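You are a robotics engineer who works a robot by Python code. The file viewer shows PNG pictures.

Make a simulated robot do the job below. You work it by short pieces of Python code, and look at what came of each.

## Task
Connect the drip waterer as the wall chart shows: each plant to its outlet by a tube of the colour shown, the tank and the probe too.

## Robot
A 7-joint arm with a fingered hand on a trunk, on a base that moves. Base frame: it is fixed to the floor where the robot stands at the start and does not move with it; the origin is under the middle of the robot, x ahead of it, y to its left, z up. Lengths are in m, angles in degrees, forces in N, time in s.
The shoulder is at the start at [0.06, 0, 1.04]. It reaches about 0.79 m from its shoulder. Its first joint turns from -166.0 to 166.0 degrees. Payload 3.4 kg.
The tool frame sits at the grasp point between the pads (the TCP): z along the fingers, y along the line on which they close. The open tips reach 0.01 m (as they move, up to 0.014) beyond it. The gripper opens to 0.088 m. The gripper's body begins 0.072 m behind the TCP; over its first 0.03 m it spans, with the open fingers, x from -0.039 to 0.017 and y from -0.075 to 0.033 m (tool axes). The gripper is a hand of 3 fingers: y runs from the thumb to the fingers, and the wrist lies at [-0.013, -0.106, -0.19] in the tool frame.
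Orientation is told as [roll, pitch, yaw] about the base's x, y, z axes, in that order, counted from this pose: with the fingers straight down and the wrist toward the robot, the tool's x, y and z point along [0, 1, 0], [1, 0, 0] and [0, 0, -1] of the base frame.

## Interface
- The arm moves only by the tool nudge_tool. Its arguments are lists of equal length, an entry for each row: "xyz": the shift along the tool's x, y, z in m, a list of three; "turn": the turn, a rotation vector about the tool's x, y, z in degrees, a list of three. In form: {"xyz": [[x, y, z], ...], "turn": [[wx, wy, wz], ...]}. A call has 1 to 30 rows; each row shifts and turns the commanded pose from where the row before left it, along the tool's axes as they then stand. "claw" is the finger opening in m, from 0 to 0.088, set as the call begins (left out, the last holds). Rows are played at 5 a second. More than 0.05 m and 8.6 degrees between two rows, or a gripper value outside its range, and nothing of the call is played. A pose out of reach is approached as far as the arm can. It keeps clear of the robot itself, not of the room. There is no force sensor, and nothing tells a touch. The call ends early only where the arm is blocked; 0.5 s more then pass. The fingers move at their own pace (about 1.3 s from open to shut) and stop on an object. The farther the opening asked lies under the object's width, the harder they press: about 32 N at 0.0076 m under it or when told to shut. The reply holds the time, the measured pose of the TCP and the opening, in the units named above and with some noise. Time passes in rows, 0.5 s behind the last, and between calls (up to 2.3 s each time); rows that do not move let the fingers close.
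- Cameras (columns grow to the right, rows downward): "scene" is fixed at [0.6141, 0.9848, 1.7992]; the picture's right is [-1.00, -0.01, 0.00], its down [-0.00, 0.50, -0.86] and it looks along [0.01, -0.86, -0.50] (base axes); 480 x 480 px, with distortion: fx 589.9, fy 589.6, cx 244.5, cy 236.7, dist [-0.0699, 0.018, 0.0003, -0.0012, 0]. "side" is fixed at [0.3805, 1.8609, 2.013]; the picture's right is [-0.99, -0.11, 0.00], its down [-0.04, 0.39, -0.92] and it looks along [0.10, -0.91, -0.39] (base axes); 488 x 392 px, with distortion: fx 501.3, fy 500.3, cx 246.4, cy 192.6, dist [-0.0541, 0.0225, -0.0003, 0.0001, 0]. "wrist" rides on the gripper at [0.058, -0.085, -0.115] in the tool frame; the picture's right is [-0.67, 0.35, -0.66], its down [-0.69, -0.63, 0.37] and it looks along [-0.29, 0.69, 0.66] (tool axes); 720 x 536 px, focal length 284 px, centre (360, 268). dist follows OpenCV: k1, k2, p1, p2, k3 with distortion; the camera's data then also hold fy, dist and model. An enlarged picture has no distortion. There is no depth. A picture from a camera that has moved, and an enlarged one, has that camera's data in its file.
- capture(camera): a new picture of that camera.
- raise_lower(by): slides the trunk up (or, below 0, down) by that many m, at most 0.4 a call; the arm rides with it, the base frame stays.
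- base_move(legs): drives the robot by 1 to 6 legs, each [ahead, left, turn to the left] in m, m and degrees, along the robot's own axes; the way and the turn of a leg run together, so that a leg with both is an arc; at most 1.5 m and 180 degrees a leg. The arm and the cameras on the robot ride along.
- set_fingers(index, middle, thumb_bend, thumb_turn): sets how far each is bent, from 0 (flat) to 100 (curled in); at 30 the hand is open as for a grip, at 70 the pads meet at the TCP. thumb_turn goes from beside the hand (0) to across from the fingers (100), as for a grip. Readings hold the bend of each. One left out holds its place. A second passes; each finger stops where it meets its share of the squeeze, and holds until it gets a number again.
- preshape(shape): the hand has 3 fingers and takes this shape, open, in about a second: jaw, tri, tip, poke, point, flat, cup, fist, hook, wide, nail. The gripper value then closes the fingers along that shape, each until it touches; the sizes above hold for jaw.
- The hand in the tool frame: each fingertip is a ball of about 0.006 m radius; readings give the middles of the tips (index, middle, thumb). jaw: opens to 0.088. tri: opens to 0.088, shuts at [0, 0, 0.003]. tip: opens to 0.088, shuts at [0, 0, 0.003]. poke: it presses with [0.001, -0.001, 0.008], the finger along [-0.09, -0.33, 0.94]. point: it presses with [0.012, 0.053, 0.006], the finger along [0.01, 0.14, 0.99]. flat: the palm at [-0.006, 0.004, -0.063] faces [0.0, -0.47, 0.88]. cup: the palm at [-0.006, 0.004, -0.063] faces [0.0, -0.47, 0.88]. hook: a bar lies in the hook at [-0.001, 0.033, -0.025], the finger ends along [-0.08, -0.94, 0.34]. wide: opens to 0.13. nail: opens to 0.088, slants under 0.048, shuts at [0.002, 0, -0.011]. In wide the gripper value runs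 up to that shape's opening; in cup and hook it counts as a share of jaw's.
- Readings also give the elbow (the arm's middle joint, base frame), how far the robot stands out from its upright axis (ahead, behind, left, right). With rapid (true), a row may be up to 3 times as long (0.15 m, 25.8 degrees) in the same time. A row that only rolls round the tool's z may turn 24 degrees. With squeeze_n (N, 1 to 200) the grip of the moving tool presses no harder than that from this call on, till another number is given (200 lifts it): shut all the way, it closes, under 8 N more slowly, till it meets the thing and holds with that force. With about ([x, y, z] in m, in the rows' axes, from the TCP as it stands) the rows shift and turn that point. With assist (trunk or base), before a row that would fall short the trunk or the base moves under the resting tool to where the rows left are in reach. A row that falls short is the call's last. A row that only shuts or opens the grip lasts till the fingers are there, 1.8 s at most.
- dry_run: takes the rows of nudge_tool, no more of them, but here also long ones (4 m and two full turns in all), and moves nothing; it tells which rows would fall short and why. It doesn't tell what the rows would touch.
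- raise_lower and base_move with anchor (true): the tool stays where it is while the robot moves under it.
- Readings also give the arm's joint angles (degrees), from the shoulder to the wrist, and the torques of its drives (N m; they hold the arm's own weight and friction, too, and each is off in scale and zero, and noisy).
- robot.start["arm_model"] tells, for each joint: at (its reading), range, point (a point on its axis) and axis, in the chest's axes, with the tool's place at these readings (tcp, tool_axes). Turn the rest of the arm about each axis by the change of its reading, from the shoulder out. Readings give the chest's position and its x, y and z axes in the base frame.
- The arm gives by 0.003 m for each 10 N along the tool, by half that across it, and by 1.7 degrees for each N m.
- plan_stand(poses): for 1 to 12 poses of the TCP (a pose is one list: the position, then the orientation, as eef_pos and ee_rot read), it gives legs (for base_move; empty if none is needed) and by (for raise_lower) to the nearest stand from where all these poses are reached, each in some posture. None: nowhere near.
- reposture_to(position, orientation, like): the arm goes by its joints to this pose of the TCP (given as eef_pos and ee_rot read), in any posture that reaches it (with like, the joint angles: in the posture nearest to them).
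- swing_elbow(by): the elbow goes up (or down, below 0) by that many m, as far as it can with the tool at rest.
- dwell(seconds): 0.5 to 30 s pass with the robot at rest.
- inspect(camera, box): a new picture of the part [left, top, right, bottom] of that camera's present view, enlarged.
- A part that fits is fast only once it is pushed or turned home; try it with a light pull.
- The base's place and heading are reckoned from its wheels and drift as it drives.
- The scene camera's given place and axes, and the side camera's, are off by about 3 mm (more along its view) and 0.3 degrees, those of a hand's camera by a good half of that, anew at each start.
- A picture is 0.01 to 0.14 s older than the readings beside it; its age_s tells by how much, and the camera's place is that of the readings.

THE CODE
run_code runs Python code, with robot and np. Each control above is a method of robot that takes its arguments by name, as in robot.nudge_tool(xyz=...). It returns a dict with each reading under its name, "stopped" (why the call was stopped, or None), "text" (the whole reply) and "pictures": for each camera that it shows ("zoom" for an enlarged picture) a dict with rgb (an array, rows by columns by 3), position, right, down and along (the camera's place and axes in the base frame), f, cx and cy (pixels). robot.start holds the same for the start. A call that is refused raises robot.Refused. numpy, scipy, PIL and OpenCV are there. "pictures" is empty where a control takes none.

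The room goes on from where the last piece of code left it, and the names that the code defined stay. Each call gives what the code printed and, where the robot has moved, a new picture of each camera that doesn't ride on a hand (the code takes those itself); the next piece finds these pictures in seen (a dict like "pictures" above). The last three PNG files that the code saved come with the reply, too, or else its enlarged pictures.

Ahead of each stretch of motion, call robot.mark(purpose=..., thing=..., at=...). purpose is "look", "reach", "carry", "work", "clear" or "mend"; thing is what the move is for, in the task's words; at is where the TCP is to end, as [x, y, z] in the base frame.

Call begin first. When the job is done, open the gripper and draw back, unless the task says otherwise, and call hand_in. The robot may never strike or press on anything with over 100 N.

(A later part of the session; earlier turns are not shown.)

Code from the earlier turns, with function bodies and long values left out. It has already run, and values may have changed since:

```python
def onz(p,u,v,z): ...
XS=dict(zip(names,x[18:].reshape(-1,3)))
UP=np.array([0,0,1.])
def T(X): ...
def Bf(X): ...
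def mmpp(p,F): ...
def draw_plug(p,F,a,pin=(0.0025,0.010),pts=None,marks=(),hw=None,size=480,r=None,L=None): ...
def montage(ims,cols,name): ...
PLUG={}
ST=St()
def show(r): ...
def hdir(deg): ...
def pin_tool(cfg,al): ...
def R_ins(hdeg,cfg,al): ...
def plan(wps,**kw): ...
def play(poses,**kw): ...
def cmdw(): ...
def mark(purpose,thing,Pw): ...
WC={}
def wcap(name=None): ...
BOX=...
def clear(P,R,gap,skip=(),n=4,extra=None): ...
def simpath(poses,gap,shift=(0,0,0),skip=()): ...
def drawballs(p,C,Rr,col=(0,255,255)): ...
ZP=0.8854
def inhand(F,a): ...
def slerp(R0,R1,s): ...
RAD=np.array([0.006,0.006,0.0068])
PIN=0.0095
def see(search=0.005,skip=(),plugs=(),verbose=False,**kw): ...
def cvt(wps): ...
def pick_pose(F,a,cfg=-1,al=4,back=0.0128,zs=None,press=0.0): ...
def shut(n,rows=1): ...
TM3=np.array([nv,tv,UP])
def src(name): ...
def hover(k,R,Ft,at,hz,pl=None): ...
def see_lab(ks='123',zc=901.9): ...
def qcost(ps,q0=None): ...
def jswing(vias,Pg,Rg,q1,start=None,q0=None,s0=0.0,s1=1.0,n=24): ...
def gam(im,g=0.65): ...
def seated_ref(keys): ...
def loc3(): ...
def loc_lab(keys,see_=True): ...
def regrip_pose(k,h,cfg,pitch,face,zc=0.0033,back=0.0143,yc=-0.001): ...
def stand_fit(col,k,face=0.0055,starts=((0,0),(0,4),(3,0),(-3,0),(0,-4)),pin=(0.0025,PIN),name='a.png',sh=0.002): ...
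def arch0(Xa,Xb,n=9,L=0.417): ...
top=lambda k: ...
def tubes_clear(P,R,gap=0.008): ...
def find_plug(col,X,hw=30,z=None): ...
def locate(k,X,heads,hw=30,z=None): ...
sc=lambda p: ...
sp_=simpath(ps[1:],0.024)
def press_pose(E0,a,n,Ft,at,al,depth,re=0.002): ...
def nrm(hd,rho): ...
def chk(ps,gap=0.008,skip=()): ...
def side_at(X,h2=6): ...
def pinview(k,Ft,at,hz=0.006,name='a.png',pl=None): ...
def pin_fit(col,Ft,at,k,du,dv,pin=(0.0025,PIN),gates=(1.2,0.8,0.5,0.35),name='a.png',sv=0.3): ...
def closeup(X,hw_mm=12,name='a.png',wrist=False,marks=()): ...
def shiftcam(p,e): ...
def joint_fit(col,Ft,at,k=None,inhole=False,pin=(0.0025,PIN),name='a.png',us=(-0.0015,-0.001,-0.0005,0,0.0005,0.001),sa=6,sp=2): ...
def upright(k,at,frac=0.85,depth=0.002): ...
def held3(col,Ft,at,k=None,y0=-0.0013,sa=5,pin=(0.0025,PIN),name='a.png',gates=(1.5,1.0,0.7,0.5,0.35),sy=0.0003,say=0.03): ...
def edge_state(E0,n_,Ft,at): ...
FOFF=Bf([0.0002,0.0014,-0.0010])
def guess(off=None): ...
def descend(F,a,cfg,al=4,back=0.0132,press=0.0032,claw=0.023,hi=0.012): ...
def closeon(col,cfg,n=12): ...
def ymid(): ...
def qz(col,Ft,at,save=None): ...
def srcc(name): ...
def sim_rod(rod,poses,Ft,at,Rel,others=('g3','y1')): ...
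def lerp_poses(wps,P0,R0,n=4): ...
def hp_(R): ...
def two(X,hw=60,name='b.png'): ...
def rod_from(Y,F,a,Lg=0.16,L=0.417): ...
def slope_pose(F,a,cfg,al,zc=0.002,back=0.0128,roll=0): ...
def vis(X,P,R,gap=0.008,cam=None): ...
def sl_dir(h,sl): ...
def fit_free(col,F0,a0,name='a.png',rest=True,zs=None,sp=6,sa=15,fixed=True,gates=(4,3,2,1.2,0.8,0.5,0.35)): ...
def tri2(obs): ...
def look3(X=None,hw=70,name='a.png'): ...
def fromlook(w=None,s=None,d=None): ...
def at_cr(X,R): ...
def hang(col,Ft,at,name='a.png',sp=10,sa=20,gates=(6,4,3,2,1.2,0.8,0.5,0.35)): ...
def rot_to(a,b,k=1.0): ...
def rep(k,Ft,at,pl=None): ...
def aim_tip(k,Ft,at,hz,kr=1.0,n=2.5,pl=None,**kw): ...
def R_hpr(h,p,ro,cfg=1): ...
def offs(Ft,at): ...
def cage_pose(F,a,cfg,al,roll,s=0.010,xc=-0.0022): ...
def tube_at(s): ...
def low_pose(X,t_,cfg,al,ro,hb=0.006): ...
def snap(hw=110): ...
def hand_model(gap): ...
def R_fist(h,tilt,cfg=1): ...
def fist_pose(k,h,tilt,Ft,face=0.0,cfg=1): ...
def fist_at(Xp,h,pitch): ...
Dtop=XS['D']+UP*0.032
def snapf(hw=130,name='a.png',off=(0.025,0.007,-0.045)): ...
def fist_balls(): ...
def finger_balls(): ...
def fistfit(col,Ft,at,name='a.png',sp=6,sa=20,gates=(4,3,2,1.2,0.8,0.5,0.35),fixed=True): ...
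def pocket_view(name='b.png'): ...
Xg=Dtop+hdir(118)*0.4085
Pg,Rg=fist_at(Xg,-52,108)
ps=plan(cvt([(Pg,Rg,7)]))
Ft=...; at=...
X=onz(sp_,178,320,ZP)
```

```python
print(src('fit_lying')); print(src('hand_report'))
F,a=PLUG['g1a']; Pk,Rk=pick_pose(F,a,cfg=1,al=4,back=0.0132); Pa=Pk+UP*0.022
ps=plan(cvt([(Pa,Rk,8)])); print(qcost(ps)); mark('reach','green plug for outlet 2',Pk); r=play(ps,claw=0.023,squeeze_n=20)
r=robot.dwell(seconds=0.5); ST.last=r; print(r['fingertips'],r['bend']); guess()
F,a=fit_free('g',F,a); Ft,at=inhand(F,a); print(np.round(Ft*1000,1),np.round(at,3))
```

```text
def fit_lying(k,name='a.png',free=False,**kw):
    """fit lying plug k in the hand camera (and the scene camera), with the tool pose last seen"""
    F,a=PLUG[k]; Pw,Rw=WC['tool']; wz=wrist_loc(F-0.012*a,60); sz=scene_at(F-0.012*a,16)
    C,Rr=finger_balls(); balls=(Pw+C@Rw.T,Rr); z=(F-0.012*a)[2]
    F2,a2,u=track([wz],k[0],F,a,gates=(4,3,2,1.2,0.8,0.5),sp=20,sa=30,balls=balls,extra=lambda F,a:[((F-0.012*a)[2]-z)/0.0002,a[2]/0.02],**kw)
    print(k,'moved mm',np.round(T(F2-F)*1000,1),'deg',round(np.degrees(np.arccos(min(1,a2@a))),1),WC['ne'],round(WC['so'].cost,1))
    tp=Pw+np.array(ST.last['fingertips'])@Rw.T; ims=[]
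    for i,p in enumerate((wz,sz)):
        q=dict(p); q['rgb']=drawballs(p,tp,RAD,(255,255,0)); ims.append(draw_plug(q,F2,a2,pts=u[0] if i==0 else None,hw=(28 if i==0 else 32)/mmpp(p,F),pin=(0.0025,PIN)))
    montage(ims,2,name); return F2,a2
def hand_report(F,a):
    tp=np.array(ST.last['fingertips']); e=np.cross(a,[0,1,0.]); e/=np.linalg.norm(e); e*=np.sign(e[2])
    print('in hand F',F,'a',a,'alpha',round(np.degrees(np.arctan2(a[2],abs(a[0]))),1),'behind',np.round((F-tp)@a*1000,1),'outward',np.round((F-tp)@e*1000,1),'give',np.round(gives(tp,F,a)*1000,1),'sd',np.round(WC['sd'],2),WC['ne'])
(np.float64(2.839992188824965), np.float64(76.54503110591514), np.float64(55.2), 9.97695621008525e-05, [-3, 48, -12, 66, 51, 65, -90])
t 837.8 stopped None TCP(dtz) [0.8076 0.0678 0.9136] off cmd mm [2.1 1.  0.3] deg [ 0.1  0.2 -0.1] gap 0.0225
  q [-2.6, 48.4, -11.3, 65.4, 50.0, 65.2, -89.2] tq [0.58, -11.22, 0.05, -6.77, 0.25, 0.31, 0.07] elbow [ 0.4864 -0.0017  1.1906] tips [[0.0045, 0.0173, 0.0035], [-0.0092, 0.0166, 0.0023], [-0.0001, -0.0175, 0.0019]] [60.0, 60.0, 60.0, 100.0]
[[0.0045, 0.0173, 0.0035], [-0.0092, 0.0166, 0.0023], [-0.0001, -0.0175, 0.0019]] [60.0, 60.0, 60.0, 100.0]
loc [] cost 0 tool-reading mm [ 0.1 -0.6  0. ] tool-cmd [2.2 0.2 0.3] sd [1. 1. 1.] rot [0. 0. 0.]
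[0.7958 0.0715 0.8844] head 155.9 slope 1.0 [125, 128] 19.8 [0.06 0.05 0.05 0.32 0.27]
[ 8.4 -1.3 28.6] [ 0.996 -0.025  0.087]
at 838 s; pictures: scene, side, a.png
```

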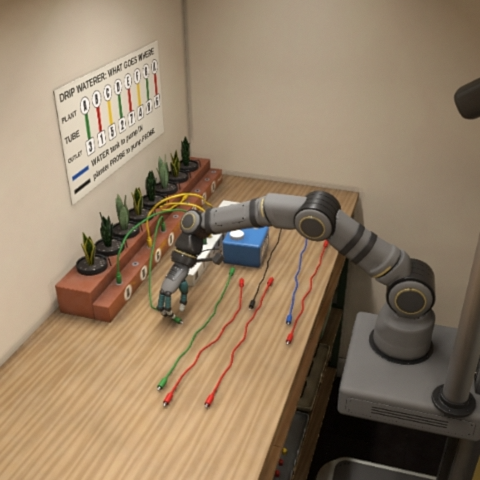

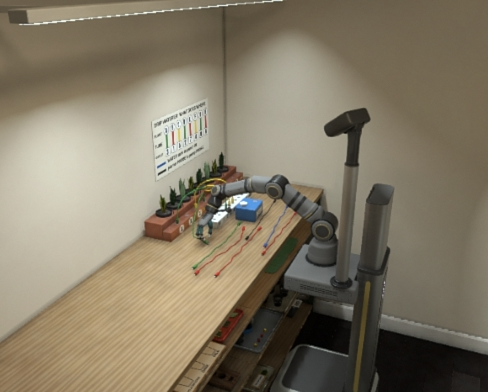

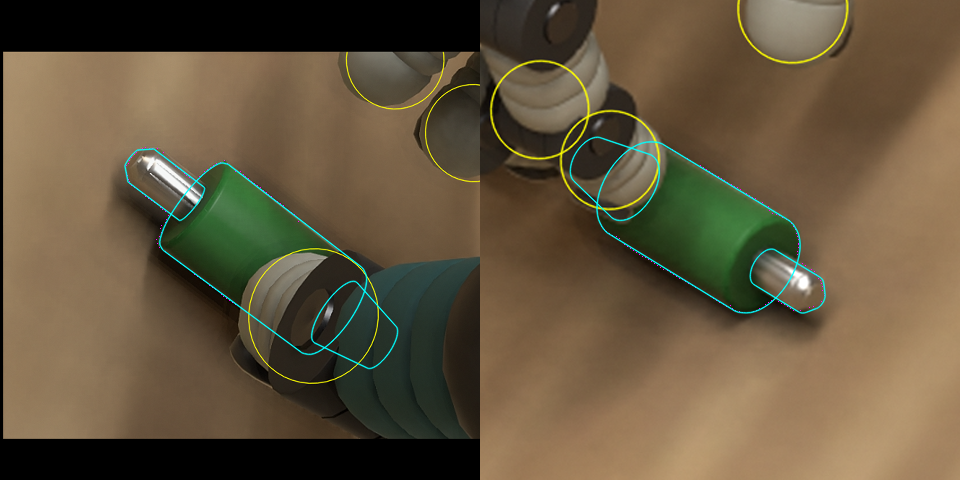

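```python
r=descend(F,a,1); shut(6); r=robot.dwell(seconds=0.5); ST.last=r; print(r['fingertips'],r['finger_gap']); guess(FOFF+UP*0.003)
Ft,at=held3('g',np.array([0.0112,-0.0013,0.0045]),pin_tool(1,4),name='b.png')
Pc,Rc=cmdw(); mark('carry','green plug for outlet 2',XS['2']+UP*0.02)
r=play(plan([(Pc+UP*0.008,Rc,2),(Pc+UP*0.024-a*0.006,Rc,2.5)])); guess()
Ft,at=held3('g',Ft,at,gates=(2.5,1.5,1,0.7,0.5,0.35))
```

```text
t 839.9 stopped None TCP(dtz) [0.809  0.0666 0.891 ] off cmd mm [3.  1.1 2.9] deg [ 0.4 -0.  -0.2] gap 0.0226
  q [-1.4, 51.4, -10.0, 64.7, 50.7, 64.1, -92.3] tq [0.45, -10.7, 0.07, -5.58, 0.18, 0.02, -0.01] elbow [ 0.4942 -0.0033  1.1798] tips [[0.0045, 0.0173, 0.0035], [-0.0092, 0.0166, 0.0023], [-0.0001, -0.0175, 0.0019]] [60.0, 60.0, 60.0, 100.0]
t 840.8 stopped None TCP(dtz) [0.808  0.065  0.8916] off cmd mm [ 2.  -0.4  3.5] deg [ 0.3 -0.1 -0.3] gap 0.006
  q [-1.5, 51.4, -10.0, 64.7, 50.6, 64.2, -92.1] tq [-0.24, -10.1, 0.18, -5.34, 0.05, 0.17, 0.05] elbow [ 0.4947 -0.0015  1.1827] tips [[0.005, 0.0091, 0.0039], [-0.0087, 0.01, 0.0024], [-0.0003, -0.0137, 0.0023]] [66.0, 66.0, 66.0, 100.0]
[[0.005, 0.0091, 0.0039], [-0.0087, 0.01, 0.0024], [-0.0002, -0.0121, 0.0029]] 0.0082
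loc [] cost 0 tool-reading mm [ 0.4 -0.8 -0.3] tool-cmd [ 2.5 -0.3  1.4] sd [1. 1. 1.] rot [0. 0. 0.]
in hand F [ 0.0122 -0.0018  0.0056] a [ 0.993  -0.0337  0.1128] alpha 6.5 behind [ 7.7 21.5 12.3] outward [0.9 0.8 1.3] give [-1.8 -1.4 -2.5] sd [0.26 0.14 0.37 0.7  1.73] [107]
  cost 7.1 Mt [ 0.3 -1.4  4.2] z at thumb 4.1
t 843.0 stopped None TCP(dtz) [0.8141 0.0631 0.9133] off cmd mm [2.6 0.1 1.1] deg [ 0.3  0.1 -0.2] gap 0.0088
  q [-1.2, 50.9, -10.4, 61.2, 49.5, 67.2, -89.3] tq [0.18, -12.5, 0.11, -6.51, 0.29, 0.29, 0.09] elbow [ 0.4935 -0.002   1.184 ] tips [[0.005, 0.0091, 0.0039], [-0.0087, 0.01, 0.0024], [0.0004, -0.012, 0.0022]] [67.0, 66.0, 65.0, 100.0]
loc [] cost 0 tool-reading mm [-0.3 -0.1 -0.2] tool-cmd [2.3 0.1 0.9] sd [1. 1. 1.] rot [0. 0. 0.]
in hand F [ 0.0121 -0.0016  0.0049] a [ 0.9963 -0.0372  0.0773] alpha 4.4 behind [ 7.6 21.4 11.5] outward [0.5 0.9 1.8] give [-2.  -1.6 -2.4] sd [0.27 0.14 0.37 0.56 1.54] [105]
  cost 6.4 Mt [ 0.2 -1.2  4. ] z at thumb 3.92
at 843 s; pictures: scene, side, b.png, a.png
```

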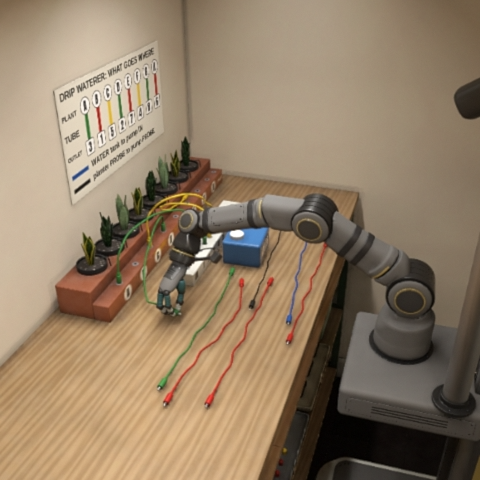

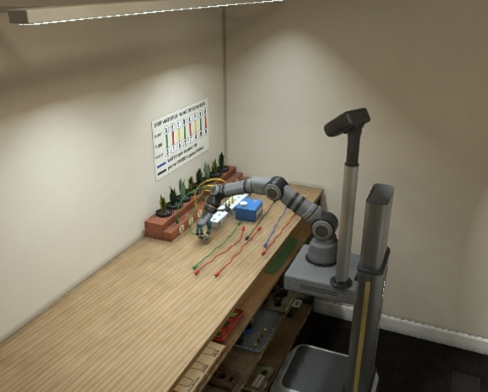

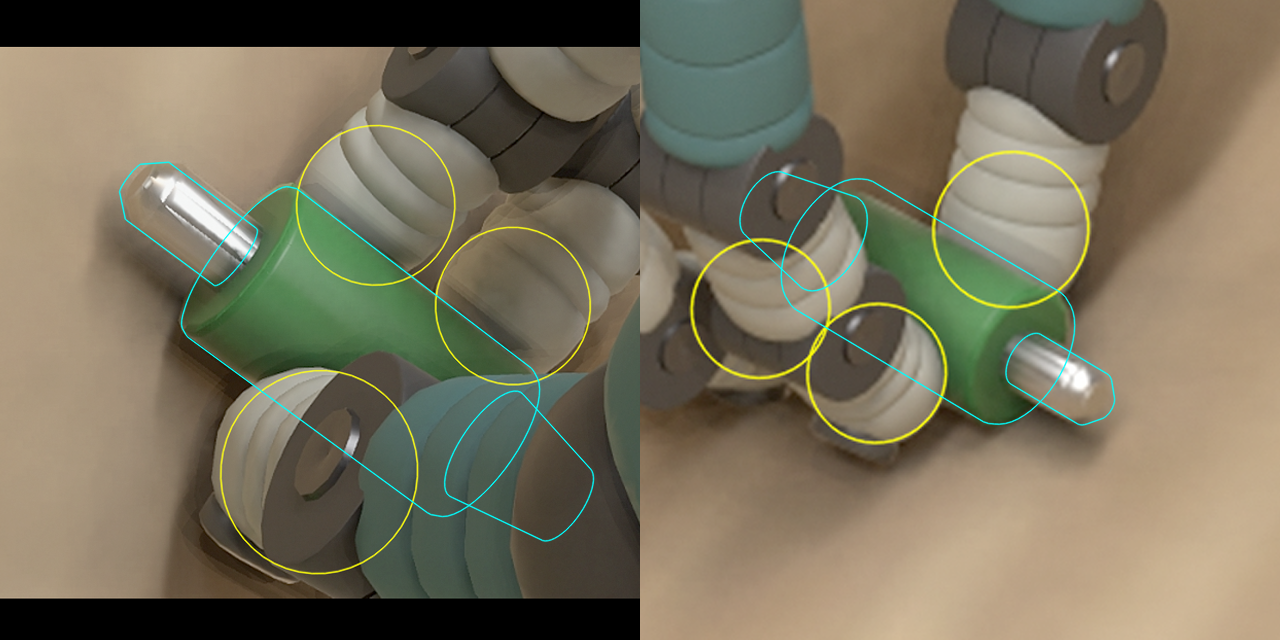

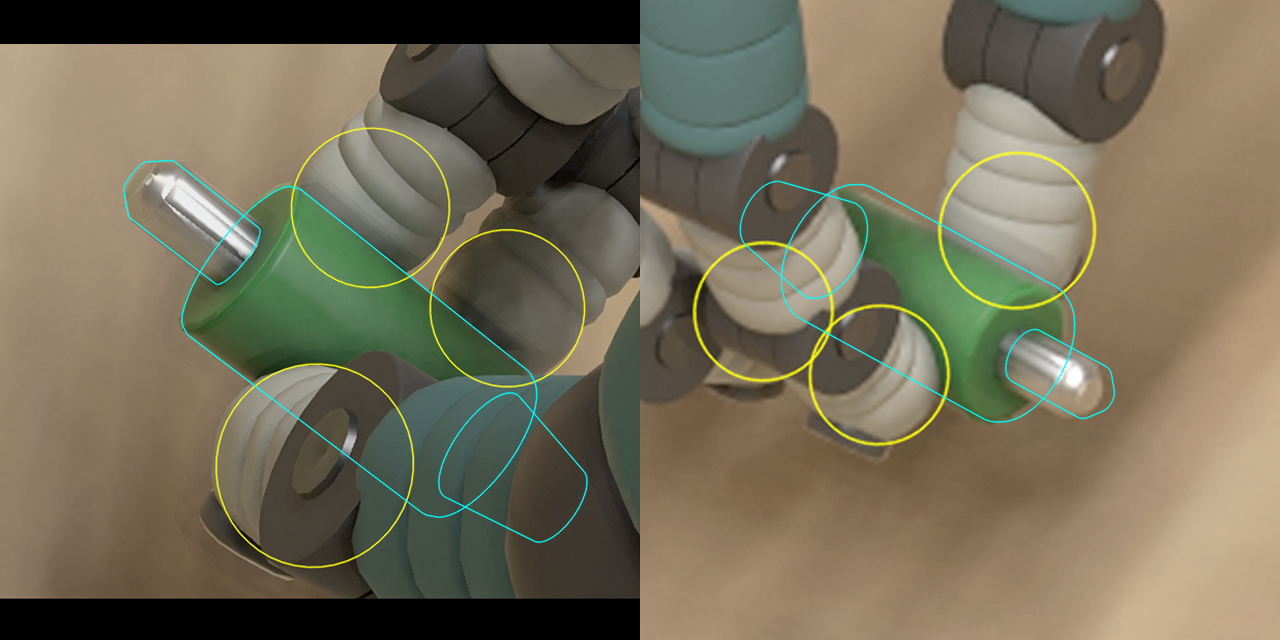

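```python
import inspect as _i, time
Pw,Rw=WC['tool']; F,a=Pw+Rw@Ft,Rw@at
ctrl=np.array([XS['D']+UP*0.032,Bf([.978,-.255,.988]),Bf([.955,-.205,.98]),Bf([.915,-.11,.94]),Bf([.885,-.015,.902]),Bf([.86,.04,.90]),F-0.032*a])
from scipy.interpolate import splprep,splev
tck,u=splprep(ctrl.T,s=0); Y0=np.array(splev(np.linspace(0,1,100),tck)).T
rod0=rod_from(Y0,F,a); Rel=(TM3@Rw).T@rod0.R[-1]
Rend=R_ins(-46,1,8); Pend=hover('2',Rend,Ft,at,0.012)
def carry_path(vias,n=5):
    W=[(Pw,Rw)]+[(Bf(v[0]),R_ins(v[1],1,v[2])) for v in vias]+[(Pend,Rend)]; out=[]
    for (A,Ra),(B,Rb) in zip(W[:-1],W[1:]): out+=[(A+(B-A)*u,slerp(Ra,Rb,u)) for u in np.linspace(0,1,n+1)[1:]]
    return out
C={'direct':[([.81,.02,.96],-30,60),([.83,-.10,.975],-40,25)],
   'outer':[([.74,.02,.96],-40,70),([.70,-.08,.99],-35,40),([.76,-.16,.99],-40,15)],
   'high':[([.78,.04,.99],-35,75),([.76,-.05,1.04],-35,45),([.79,-.14,1.02],-40,15)],
   'early':[([.80,.04,.96],-30,45),([.81,-.08,.98],-40,10)]}
np.set_printoptions(linewidth=200,suppress=True)
for k,v in C.items():
    t0=time.time(); _,o,sh=sim_rod(rod0,carry_path(v,4),Ft,at,Rel); print(k,round(time.time()-t0,1)); print(np.round(o.T,2))
```

```text
direct 0.4
[[   4.23    2.93    2.39    3.32    1.55    2.3     2.83    3.01    4.1     5.07    5.91    7.83]
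 [   5.91    3.71    2.14    5.38   -0.21   -1.15   -1.44   -1.37   -1.45   -1.32   -1.      0.27]
 [   0.18    0.13    0.03   -0.24   -0.1    -0.43   -0.79   -1.2    -1.51   -1.86   -2.28   -2.69]
 [  -7.      3.05   -0.32  -24.21  -23.39  -43.22  -62.06  -78.51  -91.94 -103.98 -114.2  -135.38]
 [  -1.97   41.5    81.98   25.77   63.07   69.61   69.34   64.37   62.81   60.24   57.03   51.09]
 [1029.54 1044.92 1059.93 1077.19 1090.97 1107.22 1120.67 1131.02 1133.97 1135.67 1136.5  1136.18]]
outer 0.5
[[   4.53    2.86    1.35   -0.51   -1.84   -3.44   -5.07   -5.83   -5.04   -3.59   -2.89   -2.35    0.08    2.34    4.49    7.86]
 [   5.85    3.38    1.9     0.97   -1.36   -4.19   -5.99   -0.63   -0.71   -1.23   -1.36   -1.43   -1.19   -0.95   -0.7     0.21]
 [  -0.09   -0.32   -0.65   -1.     -1.04   -1.06   -1.26   -1.97   -2.14   -2.3    -2.49   -2.7    -2.72   -2.74   -2.73   -2.69]
 [ -11.36    0.16    5.74   12.42   10.81   -1.06   -9.11   12.15    1.04  -29.22  -44.77  -58.39  -76.74  -92.94 -107.88 -135.75]
 [ -18.75   -1.      7.07    4.32   45.82  109.68  120.48   36.5    25.45   55.12   56.62   55.36   54.56   53.82   53.36   51.11]
 [1026.17 1035.43 1043.45 1049.19 1058.37 1059.31 1059.35 1088.72 1103.72 1113.66 1122.79 1130.26 1133.67 1135.65 1136.29 1136.18]]
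high 0.6
[[   4.5     2.86    1.53    0.19   -0.01   -1.     -1.89   -3.46   -3.08   -2.89   -2.84   -2.86   -0.32    2.08    4.37    7.84]
 [   6.49    4.34    3.02    2.32    2.74    0.31    0.43    0.43   -0.     -0.3    -0.52   -0.72   -0.85   -0.85   -0.72    0.24]
 [  -0.     -0.09   -0.25   -0.46   -0.74   -0.78   -1.06   -1.32   -1.5    -1.71   -1.93   -2.19   -2.29   -2.42   -2.55   -2.69]
 [ -10.55    1.48    6.31    8.86    0.62   -5.18  -12.94  -14.74  -29.39  -42.11  -53.37  -63.48  -80.93  -96.23 -109.9  -135.54]
 [ -15.36    4.46   16.77   22.42   48.85   41.51   53.13   53.01   56.68   57.23   55.81   53.07   51.02   50.21   50.94   51.12]
 [1027.1  1038.07 1049.35 1060.81 1080.1  1096.88 1112.57 1126.63 1135.17 1141.7  1146.55 1149.97 1147.76 1144.72 1141.03 1136.18]]
early 0.3
[[   3.21    0.3    -2.64   -6.11   -3.71   -4.86   -4.2    -4.3    -1.13    1.71    4.29    7.98]
 [   7.15    5.92    5.65    6.01    4.27    1.51    0.93    0.31   -0.54   -0.97   -0.96   -0.  ]
 [   0.08    0.02   -0.1    -0.25   -0.46   -0.62   -0.96   -1.31   -1.56   -1.87   -2.25   -2.7 ]
 [  -4.81   10.66   22.8    39.37   -4.5    -3.94  -28.29  -43.37  -68.41  -89.39 -107.35 -136.98]
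 [ -18.47   -3.77    3.57    8.47   62.11   39.7    54.14   54.65   53.23   52.53   52.58   50.91]
 [1027.78 1039.04 1049.56 1058.71 1080.36 1097.65 1111.5  1122.5  1128.84 1132.95 1135.16 1136.18]]
at 843 s; pictures: none, as the robot has not moved
```

```python
import io,contextlib
def quiet(f,*a,**k):
    with contextlib.redirect_stdout(io.StringIO()): return f(*a,**k)
def grip_check(col,Ft,at,name='a.png',k=None):
    quiet(guess); F2,a2=quiet(held3,col,Ft,at,k=k,name=name,gates=(3,2,1.2,0.8,0.5,0.35),sa=10); M=F2-0.012*a2
    z=(M[2]+(-0.001-M[0])*a2[2]/a2[0])*1000; al=np.degrees(np.arctan2(a2[2],abs(a2[0]))); print('  t',ST.last['clock'],'z',round(z,2),'al',round(al,1),'face x',round(F2[0]*1000,1),'n',WC['ne'],'cost',round(WC['so'].cost,1),'gap',ST.last['finger_gap'],ST.last['fingertips']); return F2,a2,z,al
def carry(ps,col,Ft,at,cuts,dz=0.9,da=7):
    _,_,z0,a0=grip_check(col,Ft,at); i0=0
    for i1 in list(cuts)+[len(ps)]:
        r=quiet(play,ps[i0:i1]); i0=i1; Ft,at,z,al=grip_check(col,Ft,at)
        if r['stopped'] or abs(z-z0)>dz or abs(al-a0)>da or WC['ne'][0]<40: print('halt at row',i1,'of',len(ps),r['stopped']); break
    WC['rest']=ps[i0:]; show(ST.last); return Ft,at
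Rend=R_ins(-46,1,10); Pend=hover('2',Rend,Ft,at,0.012)
wp=jswing([(0.35,Bf([.81,.015,.968])),(0.75,Bf([.815,-.12,.99])),(0.9,Bf([.835,-.185,.975]))],Pend,Rend,[20,36,0,107,-17,-44,-72],s1=0.85)
print([hp_(R) for P,R,_ in wp[::3]]); _,o,sh=sim_rod(rod0,[(P,R) for P,R,_ in wp[1::2]],Ft,at,Rel); print(np.round(o.T,1))
ps=plan(cvt([(P,R,0.7) for P,R,_ in wp])); chk(ps,0.008)
ok=qcost(ps)[0]<16 and simpath(ps,0.008)[1][0][1]>3 and np.abs(o[:,0]).max()<10
if ok:
    mark('carry','green plug for outlet 2',Pend); n=len(ps); Ft,at=carry(ps,'g',Ft,at,[n//3,2*n//3]); two(Bf([.87,-.15,1.0]),65)
```

```text
[[-122, 88, -2, -26], [-60, 75, -7, -32], [-53, 61, -9, -36], [-51, 52, -10, -39], [-50, 39, -9, -42], [-48, 27, -7, -44], [-45, 17, -3, -44], [-46, 10, 0, -46], [-46, 10, 0, -46]]
[[   4.     2.9    2.3    1.3    0.4    0.4    0.7    0.7    0.6    1.4    3.5    4.9    9. ]
 [   5.2    3.4    2.5    4.8    1.6   -0.1   -0.5   -0.7   -0.8   -0.9   -0.8   -0.6    0.4]
 [   0.    -0.2   -0.4   -0.6   -0.5   -0.7   -1.    -1.3   -1.6   -1.9   -2.4   -2.6   -2.7]
 [  -4.7    0.    -6.6  -17.2  -18.   -31.8  -47.3  -60.6  -71.8  -86.5 -105.7 -113.5 -144.1]
 [   3.3   42.6   91.6   58.2   48.    60.    62.3   61.    57.4   53.3   49.8   50.4   45.7]
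 [1031.1 1048.6 1064.3 1079.2 1085.  1099.8 1113.6 1125.1 1134.5 1140.7 1143.4 1142.6 1136.5]]
qcost (np.float64(19.025392770046306), np.float64(495.48036159351557), np.float64(0.9982919080762783), 7.646552123315085e-05, [44, 41, 27, 107, -17, -44, -91])
sim (20, [('thumb-tank', 12.2), ('ttip-plug3', 19.0), ('ttip-tube3', 20.9), ('thumb-plug3', 21.6), ('mtip-table', 27.7)], [44, 41, 27, 107, -17, -44, -91], 0.0001)
tubes {'g3': ('ttip', 22.3), 'y2': ('ttip', 61.2), 'y1': ('ttip', 92.5), 'g1': ('itip', 29.7)}
at 843 s; pictures: none, as the robot has not moved
```

```python
mark('carry','green plug for outlet 2',Pend); n=len(ps); Ft,at=carry(ps,'g',Ft,at,[n//3,2*n//3]); two(Bf([.87,-.15,1.0]),65)
```

```text
t 843.0 z 3.9 al 4.3 face x 12.1 n [106] cost 6.3 gap 0.0088 [[0.005, 0.0091, 0.0039], [-0.0087, 0.01, 0.0024], [0.0004, -0.012, 0.0022]]
  t 844.7 z 3.82 al 3.4 face x 12.1 n [107] cost 11.0 gap 0.0089 [[0.005, 0.0091, 0.0039], [-0.0093, 0.0111, 0.0027], [0.0004, -0.012, 0.0022]]
  t 847.0 z 4.7 al 9.2 face x 11.7 n [89] cost 12.7 gap 0.0075 [[0.0053, 0.0083, 0.0042], [-0.0087, 0.0108, 0.0027], [0.0, -0.0126, 0.0024]]
  t 849.6 z 5.38 al 12.2 face x 11.5 n [88] cost 7.4 gap 0.0075 [[0.0053, 0.0083, 0.0042], [-0.0087, 0.0108, 0.0027], [0.0, -0.0126, 0.0024]]
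halt at row 20 of 20 None
t 849.6 stopped None TCP(dtz) [ 0.8476 -0.2008  0.955 ] off cmd mm [ 1.4  0.7 -0. ] deg [ 0.1 -0.1 -0.2] gap 0.0075
  q [41.7, 40.2, 24.8, 106.7, -16.2, -43.9, -90.1] tq [-0.07, -10.07, 2.15, -5.33, 0.0, -1.02, 0.0] elbow [ 0.4263 -0.1196  1.2236] tips [[0.0053, 0.0083, 0.0042], [-0.0087, 0.0108, 0.0027], [0.0, -0.0126, 0.0024]] [67.0, 67.0, 66.0, 100.0]
at 850 s; pictures: scene, side, a.png, b.png
```

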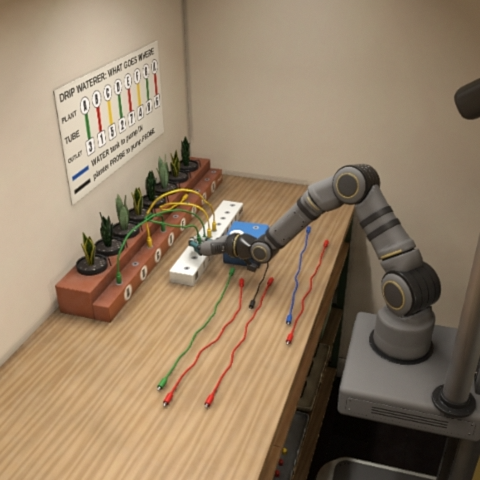

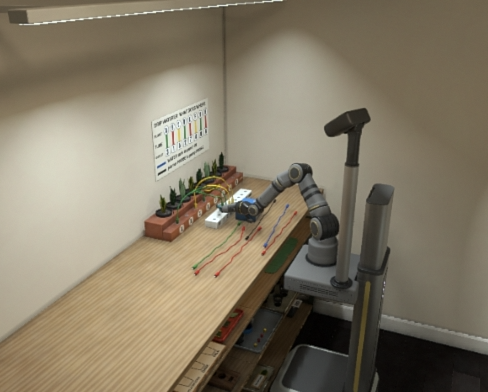

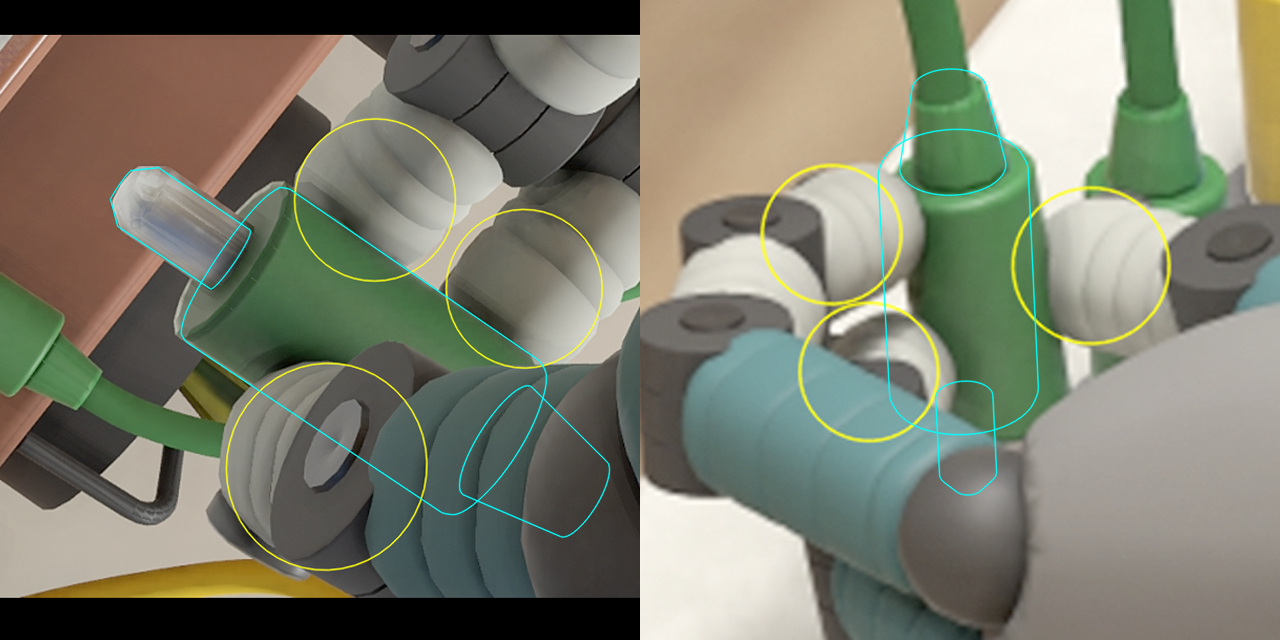

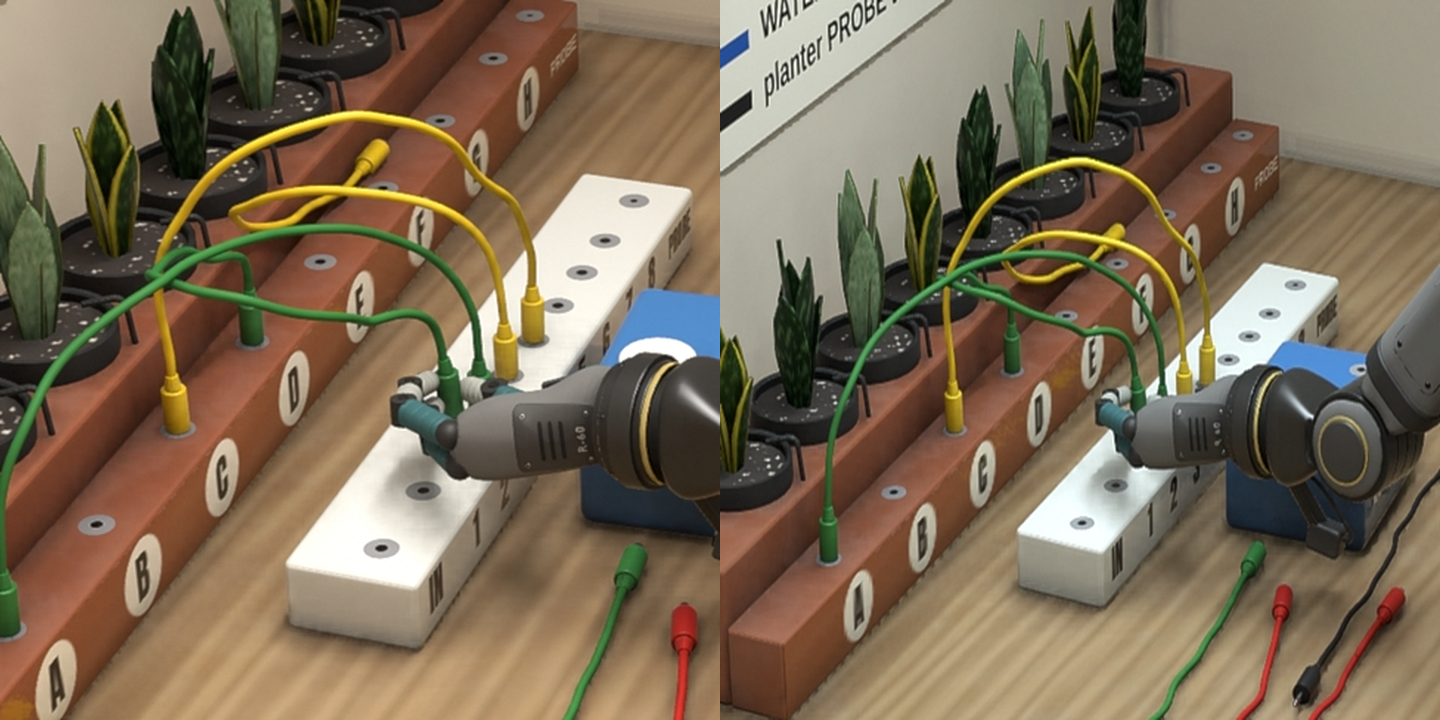

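```python
print(src('see')); print(src('joint_fit')); print(src('upright')); print(src('seat')); print(src('pin_fit')); print(src('regrip_pose'))
see(); Ft,at=held3('g',Ft,at,k='2'); rep('2',Ft,at); wcap('b.png')
Pw,Rw=WC['tool']; print(clear(Pw-UP*0.018,Rw,0.008))
```

```text
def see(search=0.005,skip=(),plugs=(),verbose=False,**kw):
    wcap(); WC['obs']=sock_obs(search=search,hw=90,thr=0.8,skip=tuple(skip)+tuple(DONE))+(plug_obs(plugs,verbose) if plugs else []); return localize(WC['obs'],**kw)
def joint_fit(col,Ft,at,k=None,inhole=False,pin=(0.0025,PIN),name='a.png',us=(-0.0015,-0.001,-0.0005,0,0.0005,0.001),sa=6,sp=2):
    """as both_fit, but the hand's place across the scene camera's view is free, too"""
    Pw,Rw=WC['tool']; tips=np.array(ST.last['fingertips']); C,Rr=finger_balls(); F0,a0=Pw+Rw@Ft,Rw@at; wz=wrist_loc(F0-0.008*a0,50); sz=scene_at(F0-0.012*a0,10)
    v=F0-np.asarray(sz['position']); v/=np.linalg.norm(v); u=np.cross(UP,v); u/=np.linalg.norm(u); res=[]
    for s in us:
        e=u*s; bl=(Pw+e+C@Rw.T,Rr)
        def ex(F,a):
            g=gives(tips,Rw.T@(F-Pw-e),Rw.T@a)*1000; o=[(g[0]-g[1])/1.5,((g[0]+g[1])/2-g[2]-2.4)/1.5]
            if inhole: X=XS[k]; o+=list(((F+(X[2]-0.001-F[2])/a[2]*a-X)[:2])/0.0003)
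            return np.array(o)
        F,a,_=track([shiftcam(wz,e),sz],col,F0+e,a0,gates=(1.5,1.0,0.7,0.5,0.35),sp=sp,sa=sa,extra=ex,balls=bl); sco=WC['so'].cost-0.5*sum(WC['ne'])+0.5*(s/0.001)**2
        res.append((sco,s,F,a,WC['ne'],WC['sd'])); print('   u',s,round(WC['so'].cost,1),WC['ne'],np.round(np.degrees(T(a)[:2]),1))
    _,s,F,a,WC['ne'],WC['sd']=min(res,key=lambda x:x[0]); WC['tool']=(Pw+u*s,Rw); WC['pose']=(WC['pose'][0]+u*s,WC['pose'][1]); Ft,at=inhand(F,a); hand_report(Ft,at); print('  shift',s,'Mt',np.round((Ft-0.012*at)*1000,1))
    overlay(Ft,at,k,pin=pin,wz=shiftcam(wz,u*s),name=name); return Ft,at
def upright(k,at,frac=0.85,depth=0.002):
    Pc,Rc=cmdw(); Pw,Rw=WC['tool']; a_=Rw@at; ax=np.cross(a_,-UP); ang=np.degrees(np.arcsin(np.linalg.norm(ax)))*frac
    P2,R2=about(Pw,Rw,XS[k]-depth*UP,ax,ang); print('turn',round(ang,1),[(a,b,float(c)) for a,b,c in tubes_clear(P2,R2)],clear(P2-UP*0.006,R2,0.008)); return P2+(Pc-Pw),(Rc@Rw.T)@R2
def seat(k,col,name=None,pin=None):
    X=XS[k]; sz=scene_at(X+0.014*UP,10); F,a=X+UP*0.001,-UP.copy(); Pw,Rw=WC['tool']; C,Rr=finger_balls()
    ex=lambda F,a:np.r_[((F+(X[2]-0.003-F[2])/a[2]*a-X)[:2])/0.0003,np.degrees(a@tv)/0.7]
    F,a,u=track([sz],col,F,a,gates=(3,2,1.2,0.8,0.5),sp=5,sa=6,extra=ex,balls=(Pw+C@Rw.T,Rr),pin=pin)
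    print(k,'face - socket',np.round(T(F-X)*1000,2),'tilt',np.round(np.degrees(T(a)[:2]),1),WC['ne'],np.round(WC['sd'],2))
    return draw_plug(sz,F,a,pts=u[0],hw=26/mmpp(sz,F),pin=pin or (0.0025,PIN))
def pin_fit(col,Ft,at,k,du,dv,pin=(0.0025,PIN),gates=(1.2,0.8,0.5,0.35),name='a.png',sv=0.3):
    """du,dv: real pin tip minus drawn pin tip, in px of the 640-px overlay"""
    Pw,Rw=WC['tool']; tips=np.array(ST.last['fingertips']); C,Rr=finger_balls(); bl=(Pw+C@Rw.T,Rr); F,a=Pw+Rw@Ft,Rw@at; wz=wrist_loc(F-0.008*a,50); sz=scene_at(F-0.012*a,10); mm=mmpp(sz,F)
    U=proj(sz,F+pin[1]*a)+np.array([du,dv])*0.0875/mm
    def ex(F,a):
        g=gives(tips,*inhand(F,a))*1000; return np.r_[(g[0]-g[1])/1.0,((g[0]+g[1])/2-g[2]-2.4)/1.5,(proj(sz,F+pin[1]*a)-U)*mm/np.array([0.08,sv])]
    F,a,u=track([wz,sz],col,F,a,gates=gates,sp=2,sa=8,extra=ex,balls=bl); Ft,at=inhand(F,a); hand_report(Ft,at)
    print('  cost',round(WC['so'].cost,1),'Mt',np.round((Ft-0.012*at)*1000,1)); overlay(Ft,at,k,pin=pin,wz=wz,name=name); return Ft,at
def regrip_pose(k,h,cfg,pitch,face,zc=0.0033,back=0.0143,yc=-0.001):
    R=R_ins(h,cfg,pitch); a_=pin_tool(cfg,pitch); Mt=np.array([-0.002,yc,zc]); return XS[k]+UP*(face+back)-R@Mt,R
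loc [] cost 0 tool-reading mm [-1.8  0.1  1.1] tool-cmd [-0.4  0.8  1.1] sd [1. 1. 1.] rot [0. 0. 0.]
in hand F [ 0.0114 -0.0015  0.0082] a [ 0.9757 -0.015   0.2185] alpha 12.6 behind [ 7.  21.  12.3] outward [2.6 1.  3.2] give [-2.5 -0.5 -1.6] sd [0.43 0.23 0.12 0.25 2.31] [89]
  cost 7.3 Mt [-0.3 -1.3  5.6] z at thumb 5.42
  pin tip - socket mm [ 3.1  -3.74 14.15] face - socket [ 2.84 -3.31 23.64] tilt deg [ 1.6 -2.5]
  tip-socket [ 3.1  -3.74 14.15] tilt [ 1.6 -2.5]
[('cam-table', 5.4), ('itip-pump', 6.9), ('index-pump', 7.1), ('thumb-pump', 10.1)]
at 850 s; pictures: a.png, b.png
```

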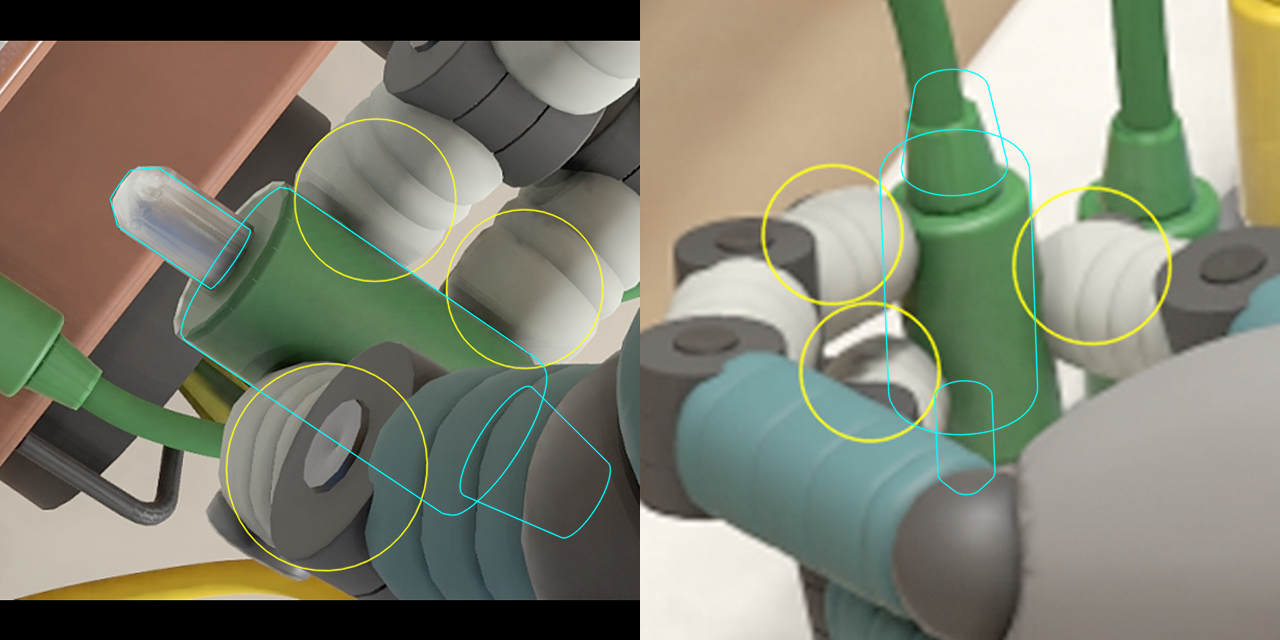

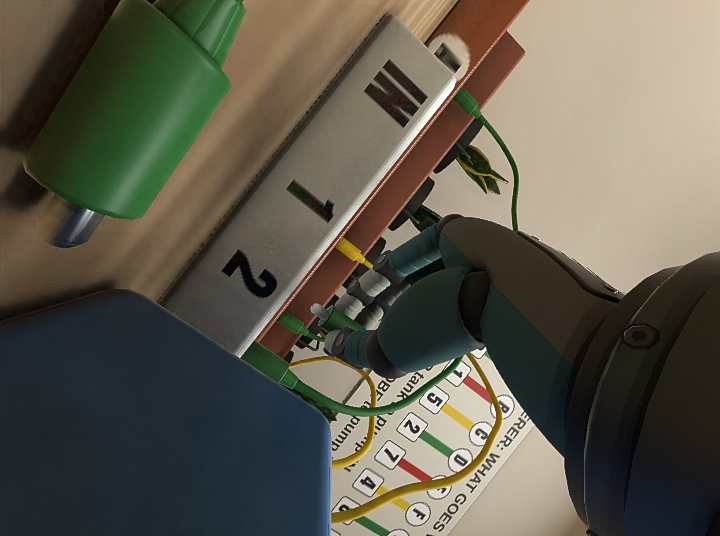

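```python
print(src('see_lab')); print(src('loc_lab')[:1200]); print(src('plug_obs')); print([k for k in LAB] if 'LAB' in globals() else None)
try:
    see(plugs=('3','C','D','A'),verbose=True); Ft,at=quiet(held3,'g',Ft,at,k='2'); rep('2',Ft,at)
except Exception as e: print('ERR',repr(e))
Pw,Rw=WC['tool']; cam=Pw+Rw@np.array([0.062,-0.095,-0.123]); print('cam',T(cam),'g2b',T(PLUG['g2b'][0]),'r1b',T(PLUG['r1b'][0]))
two(cam,30)
```

```text
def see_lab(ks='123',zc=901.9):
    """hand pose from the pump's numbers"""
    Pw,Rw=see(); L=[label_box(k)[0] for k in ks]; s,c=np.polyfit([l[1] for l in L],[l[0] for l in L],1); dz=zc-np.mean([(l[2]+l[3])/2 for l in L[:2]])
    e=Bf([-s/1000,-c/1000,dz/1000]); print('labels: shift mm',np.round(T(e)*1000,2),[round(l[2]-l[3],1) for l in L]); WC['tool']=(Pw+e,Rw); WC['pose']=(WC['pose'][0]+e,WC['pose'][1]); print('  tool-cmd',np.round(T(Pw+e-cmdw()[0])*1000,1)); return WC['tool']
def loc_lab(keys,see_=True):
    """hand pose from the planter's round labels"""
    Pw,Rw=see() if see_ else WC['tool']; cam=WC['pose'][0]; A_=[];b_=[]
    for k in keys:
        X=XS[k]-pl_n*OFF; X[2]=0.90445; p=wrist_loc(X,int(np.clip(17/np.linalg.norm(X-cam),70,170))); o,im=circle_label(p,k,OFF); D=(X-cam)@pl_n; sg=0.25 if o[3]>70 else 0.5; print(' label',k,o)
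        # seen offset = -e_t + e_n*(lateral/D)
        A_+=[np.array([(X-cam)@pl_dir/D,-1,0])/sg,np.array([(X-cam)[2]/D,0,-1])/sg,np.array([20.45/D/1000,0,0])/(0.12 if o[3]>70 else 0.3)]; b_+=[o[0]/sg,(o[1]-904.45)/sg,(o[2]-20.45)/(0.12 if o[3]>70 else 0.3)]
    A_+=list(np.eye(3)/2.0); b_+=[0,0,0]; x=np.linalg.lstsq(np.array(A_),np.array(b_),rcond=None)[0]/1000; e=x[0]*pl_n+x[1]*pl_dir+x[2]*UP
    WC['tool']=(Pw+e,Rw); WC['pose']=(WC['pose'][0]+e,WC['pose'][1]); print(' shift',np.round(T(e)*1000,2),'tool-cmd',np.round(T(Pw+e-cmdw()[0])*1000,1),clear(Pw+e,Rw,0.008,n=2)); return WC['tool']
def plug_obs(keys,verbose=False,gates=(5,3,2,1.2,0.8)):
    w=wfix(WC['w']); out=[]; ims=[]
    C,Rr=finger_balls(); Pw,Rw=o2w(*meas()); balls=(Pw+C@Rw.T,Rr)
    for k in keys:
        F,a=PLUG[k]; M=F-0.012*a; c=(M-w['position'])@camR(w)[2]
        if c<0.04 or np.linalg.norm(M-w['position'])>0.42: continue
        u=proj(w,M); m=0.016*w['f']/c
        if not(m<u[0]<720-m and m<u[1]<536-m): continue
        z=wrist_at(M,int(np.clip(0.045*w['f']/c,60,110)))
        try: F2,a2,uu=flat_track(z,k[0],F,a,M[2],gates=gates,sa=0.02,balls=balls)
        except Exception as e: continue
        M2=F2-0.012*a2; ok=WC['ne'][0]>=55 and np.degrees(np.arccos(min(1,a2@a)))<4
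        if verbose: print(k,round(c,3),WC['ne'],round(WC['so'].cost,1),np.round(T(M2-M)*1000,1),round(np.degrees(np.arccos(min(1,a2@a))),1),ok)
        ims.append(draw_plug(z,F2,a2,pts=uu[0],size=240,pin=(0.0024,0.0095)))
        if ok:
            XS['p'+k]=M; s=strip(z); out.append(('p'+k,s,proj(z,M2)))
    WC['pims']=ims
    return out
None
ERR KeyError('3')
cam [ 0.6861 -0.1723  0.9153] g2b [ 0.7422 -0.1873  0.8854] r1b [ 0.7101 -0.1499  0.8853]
at 850 s; pictures: b.png
```

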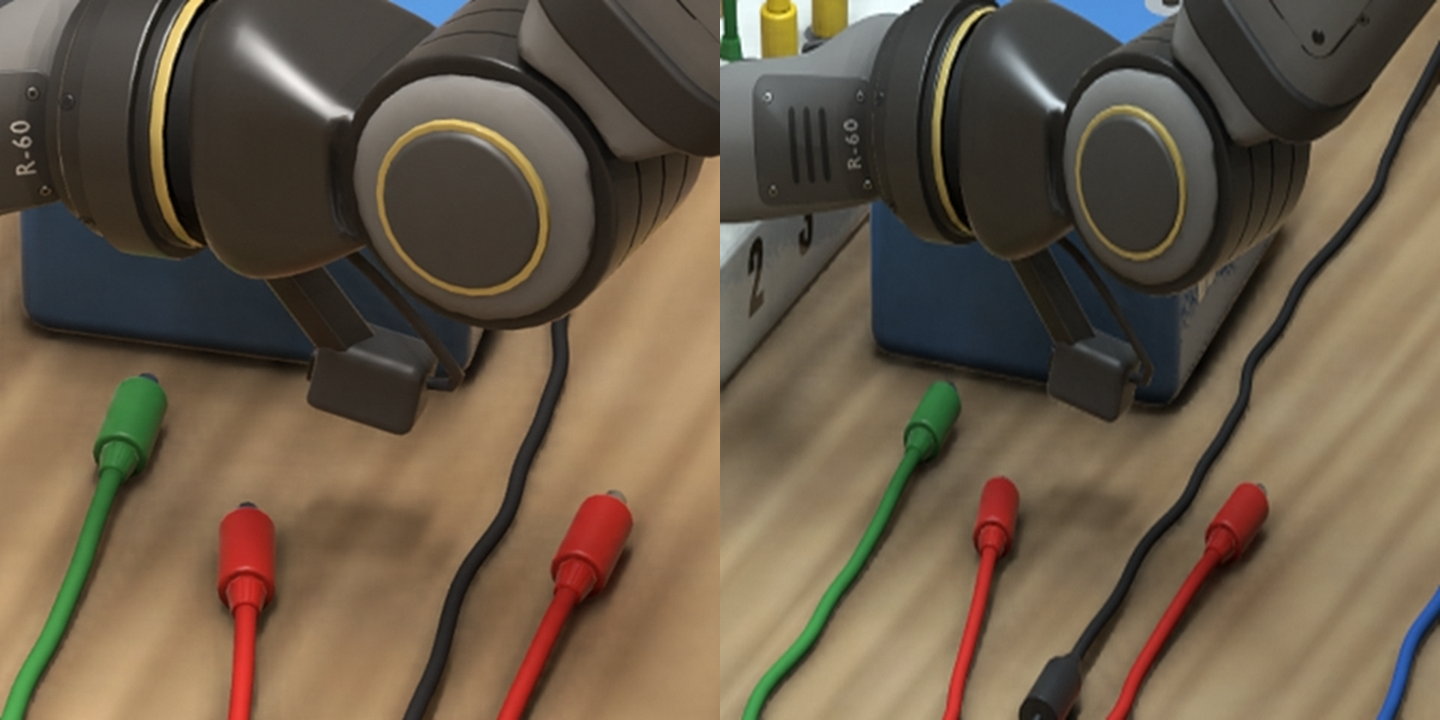

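```python
ps_,pd_=two(cam,30,'c.png'); print(src('tri2')[:400]); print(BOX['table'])
try:
    k1=np.asarray(ps_['rgb']).shape[0]/720; k2=np.asarray(pd_['rgb']).shape[0]/720
    print('corner',tri2([(ps_,(402*k1,433*k1)),(pd_,(397*k2,422*k2))]))
except Exception as e: print('ERR',repr(e))
see_lab('12'); Ft,at=held3('g',Ft,at,k='2'); rep('2',Ft,at)
Pw,Rw=WC['tool']; tp=Pw+np.array(ST.last['fingertips'])@Rw.T; dz_=side_at(Pw,7); q=dict(dz_); q['rgb']=drawballs(dz_,tp,RAD,(255,255,0)); montage([draw_plug(q,Pw+Rw@Ft,Rw@at,hw=30/mmpp(dz_,Pw),size=640,pin=(0.0025,PIN))],1,'b.png')
```

```text
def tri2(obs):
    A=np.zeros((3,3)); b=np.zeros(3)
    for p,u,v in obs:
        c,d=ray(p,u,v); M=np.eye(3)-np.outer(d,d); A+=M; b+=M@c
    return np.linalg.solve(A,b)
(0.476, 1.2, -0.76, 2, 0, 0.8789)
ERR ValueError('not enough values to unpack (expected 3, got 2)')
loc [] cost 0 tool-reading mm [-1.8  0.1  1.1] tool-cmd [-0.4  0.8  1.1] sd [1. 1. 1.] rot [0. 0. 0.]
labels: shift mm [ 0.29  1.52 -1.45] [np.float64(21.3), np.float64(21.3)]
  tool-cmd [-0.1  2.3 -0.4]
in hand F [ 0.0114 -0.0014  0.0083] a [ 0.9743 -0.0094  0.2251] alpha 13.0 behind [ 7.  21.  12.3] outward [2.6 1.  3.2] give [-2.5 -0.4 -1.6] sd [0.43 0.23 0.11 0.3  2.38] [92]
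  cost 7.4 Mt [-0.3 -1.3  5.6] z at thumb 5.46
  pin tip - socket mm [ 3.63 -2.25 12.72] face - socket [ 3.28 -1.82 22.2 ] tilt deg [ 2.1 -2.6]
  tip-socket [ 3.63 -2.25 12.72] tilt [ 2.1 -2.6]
at 850 s; pictures: c.png, a.png, b.png
```

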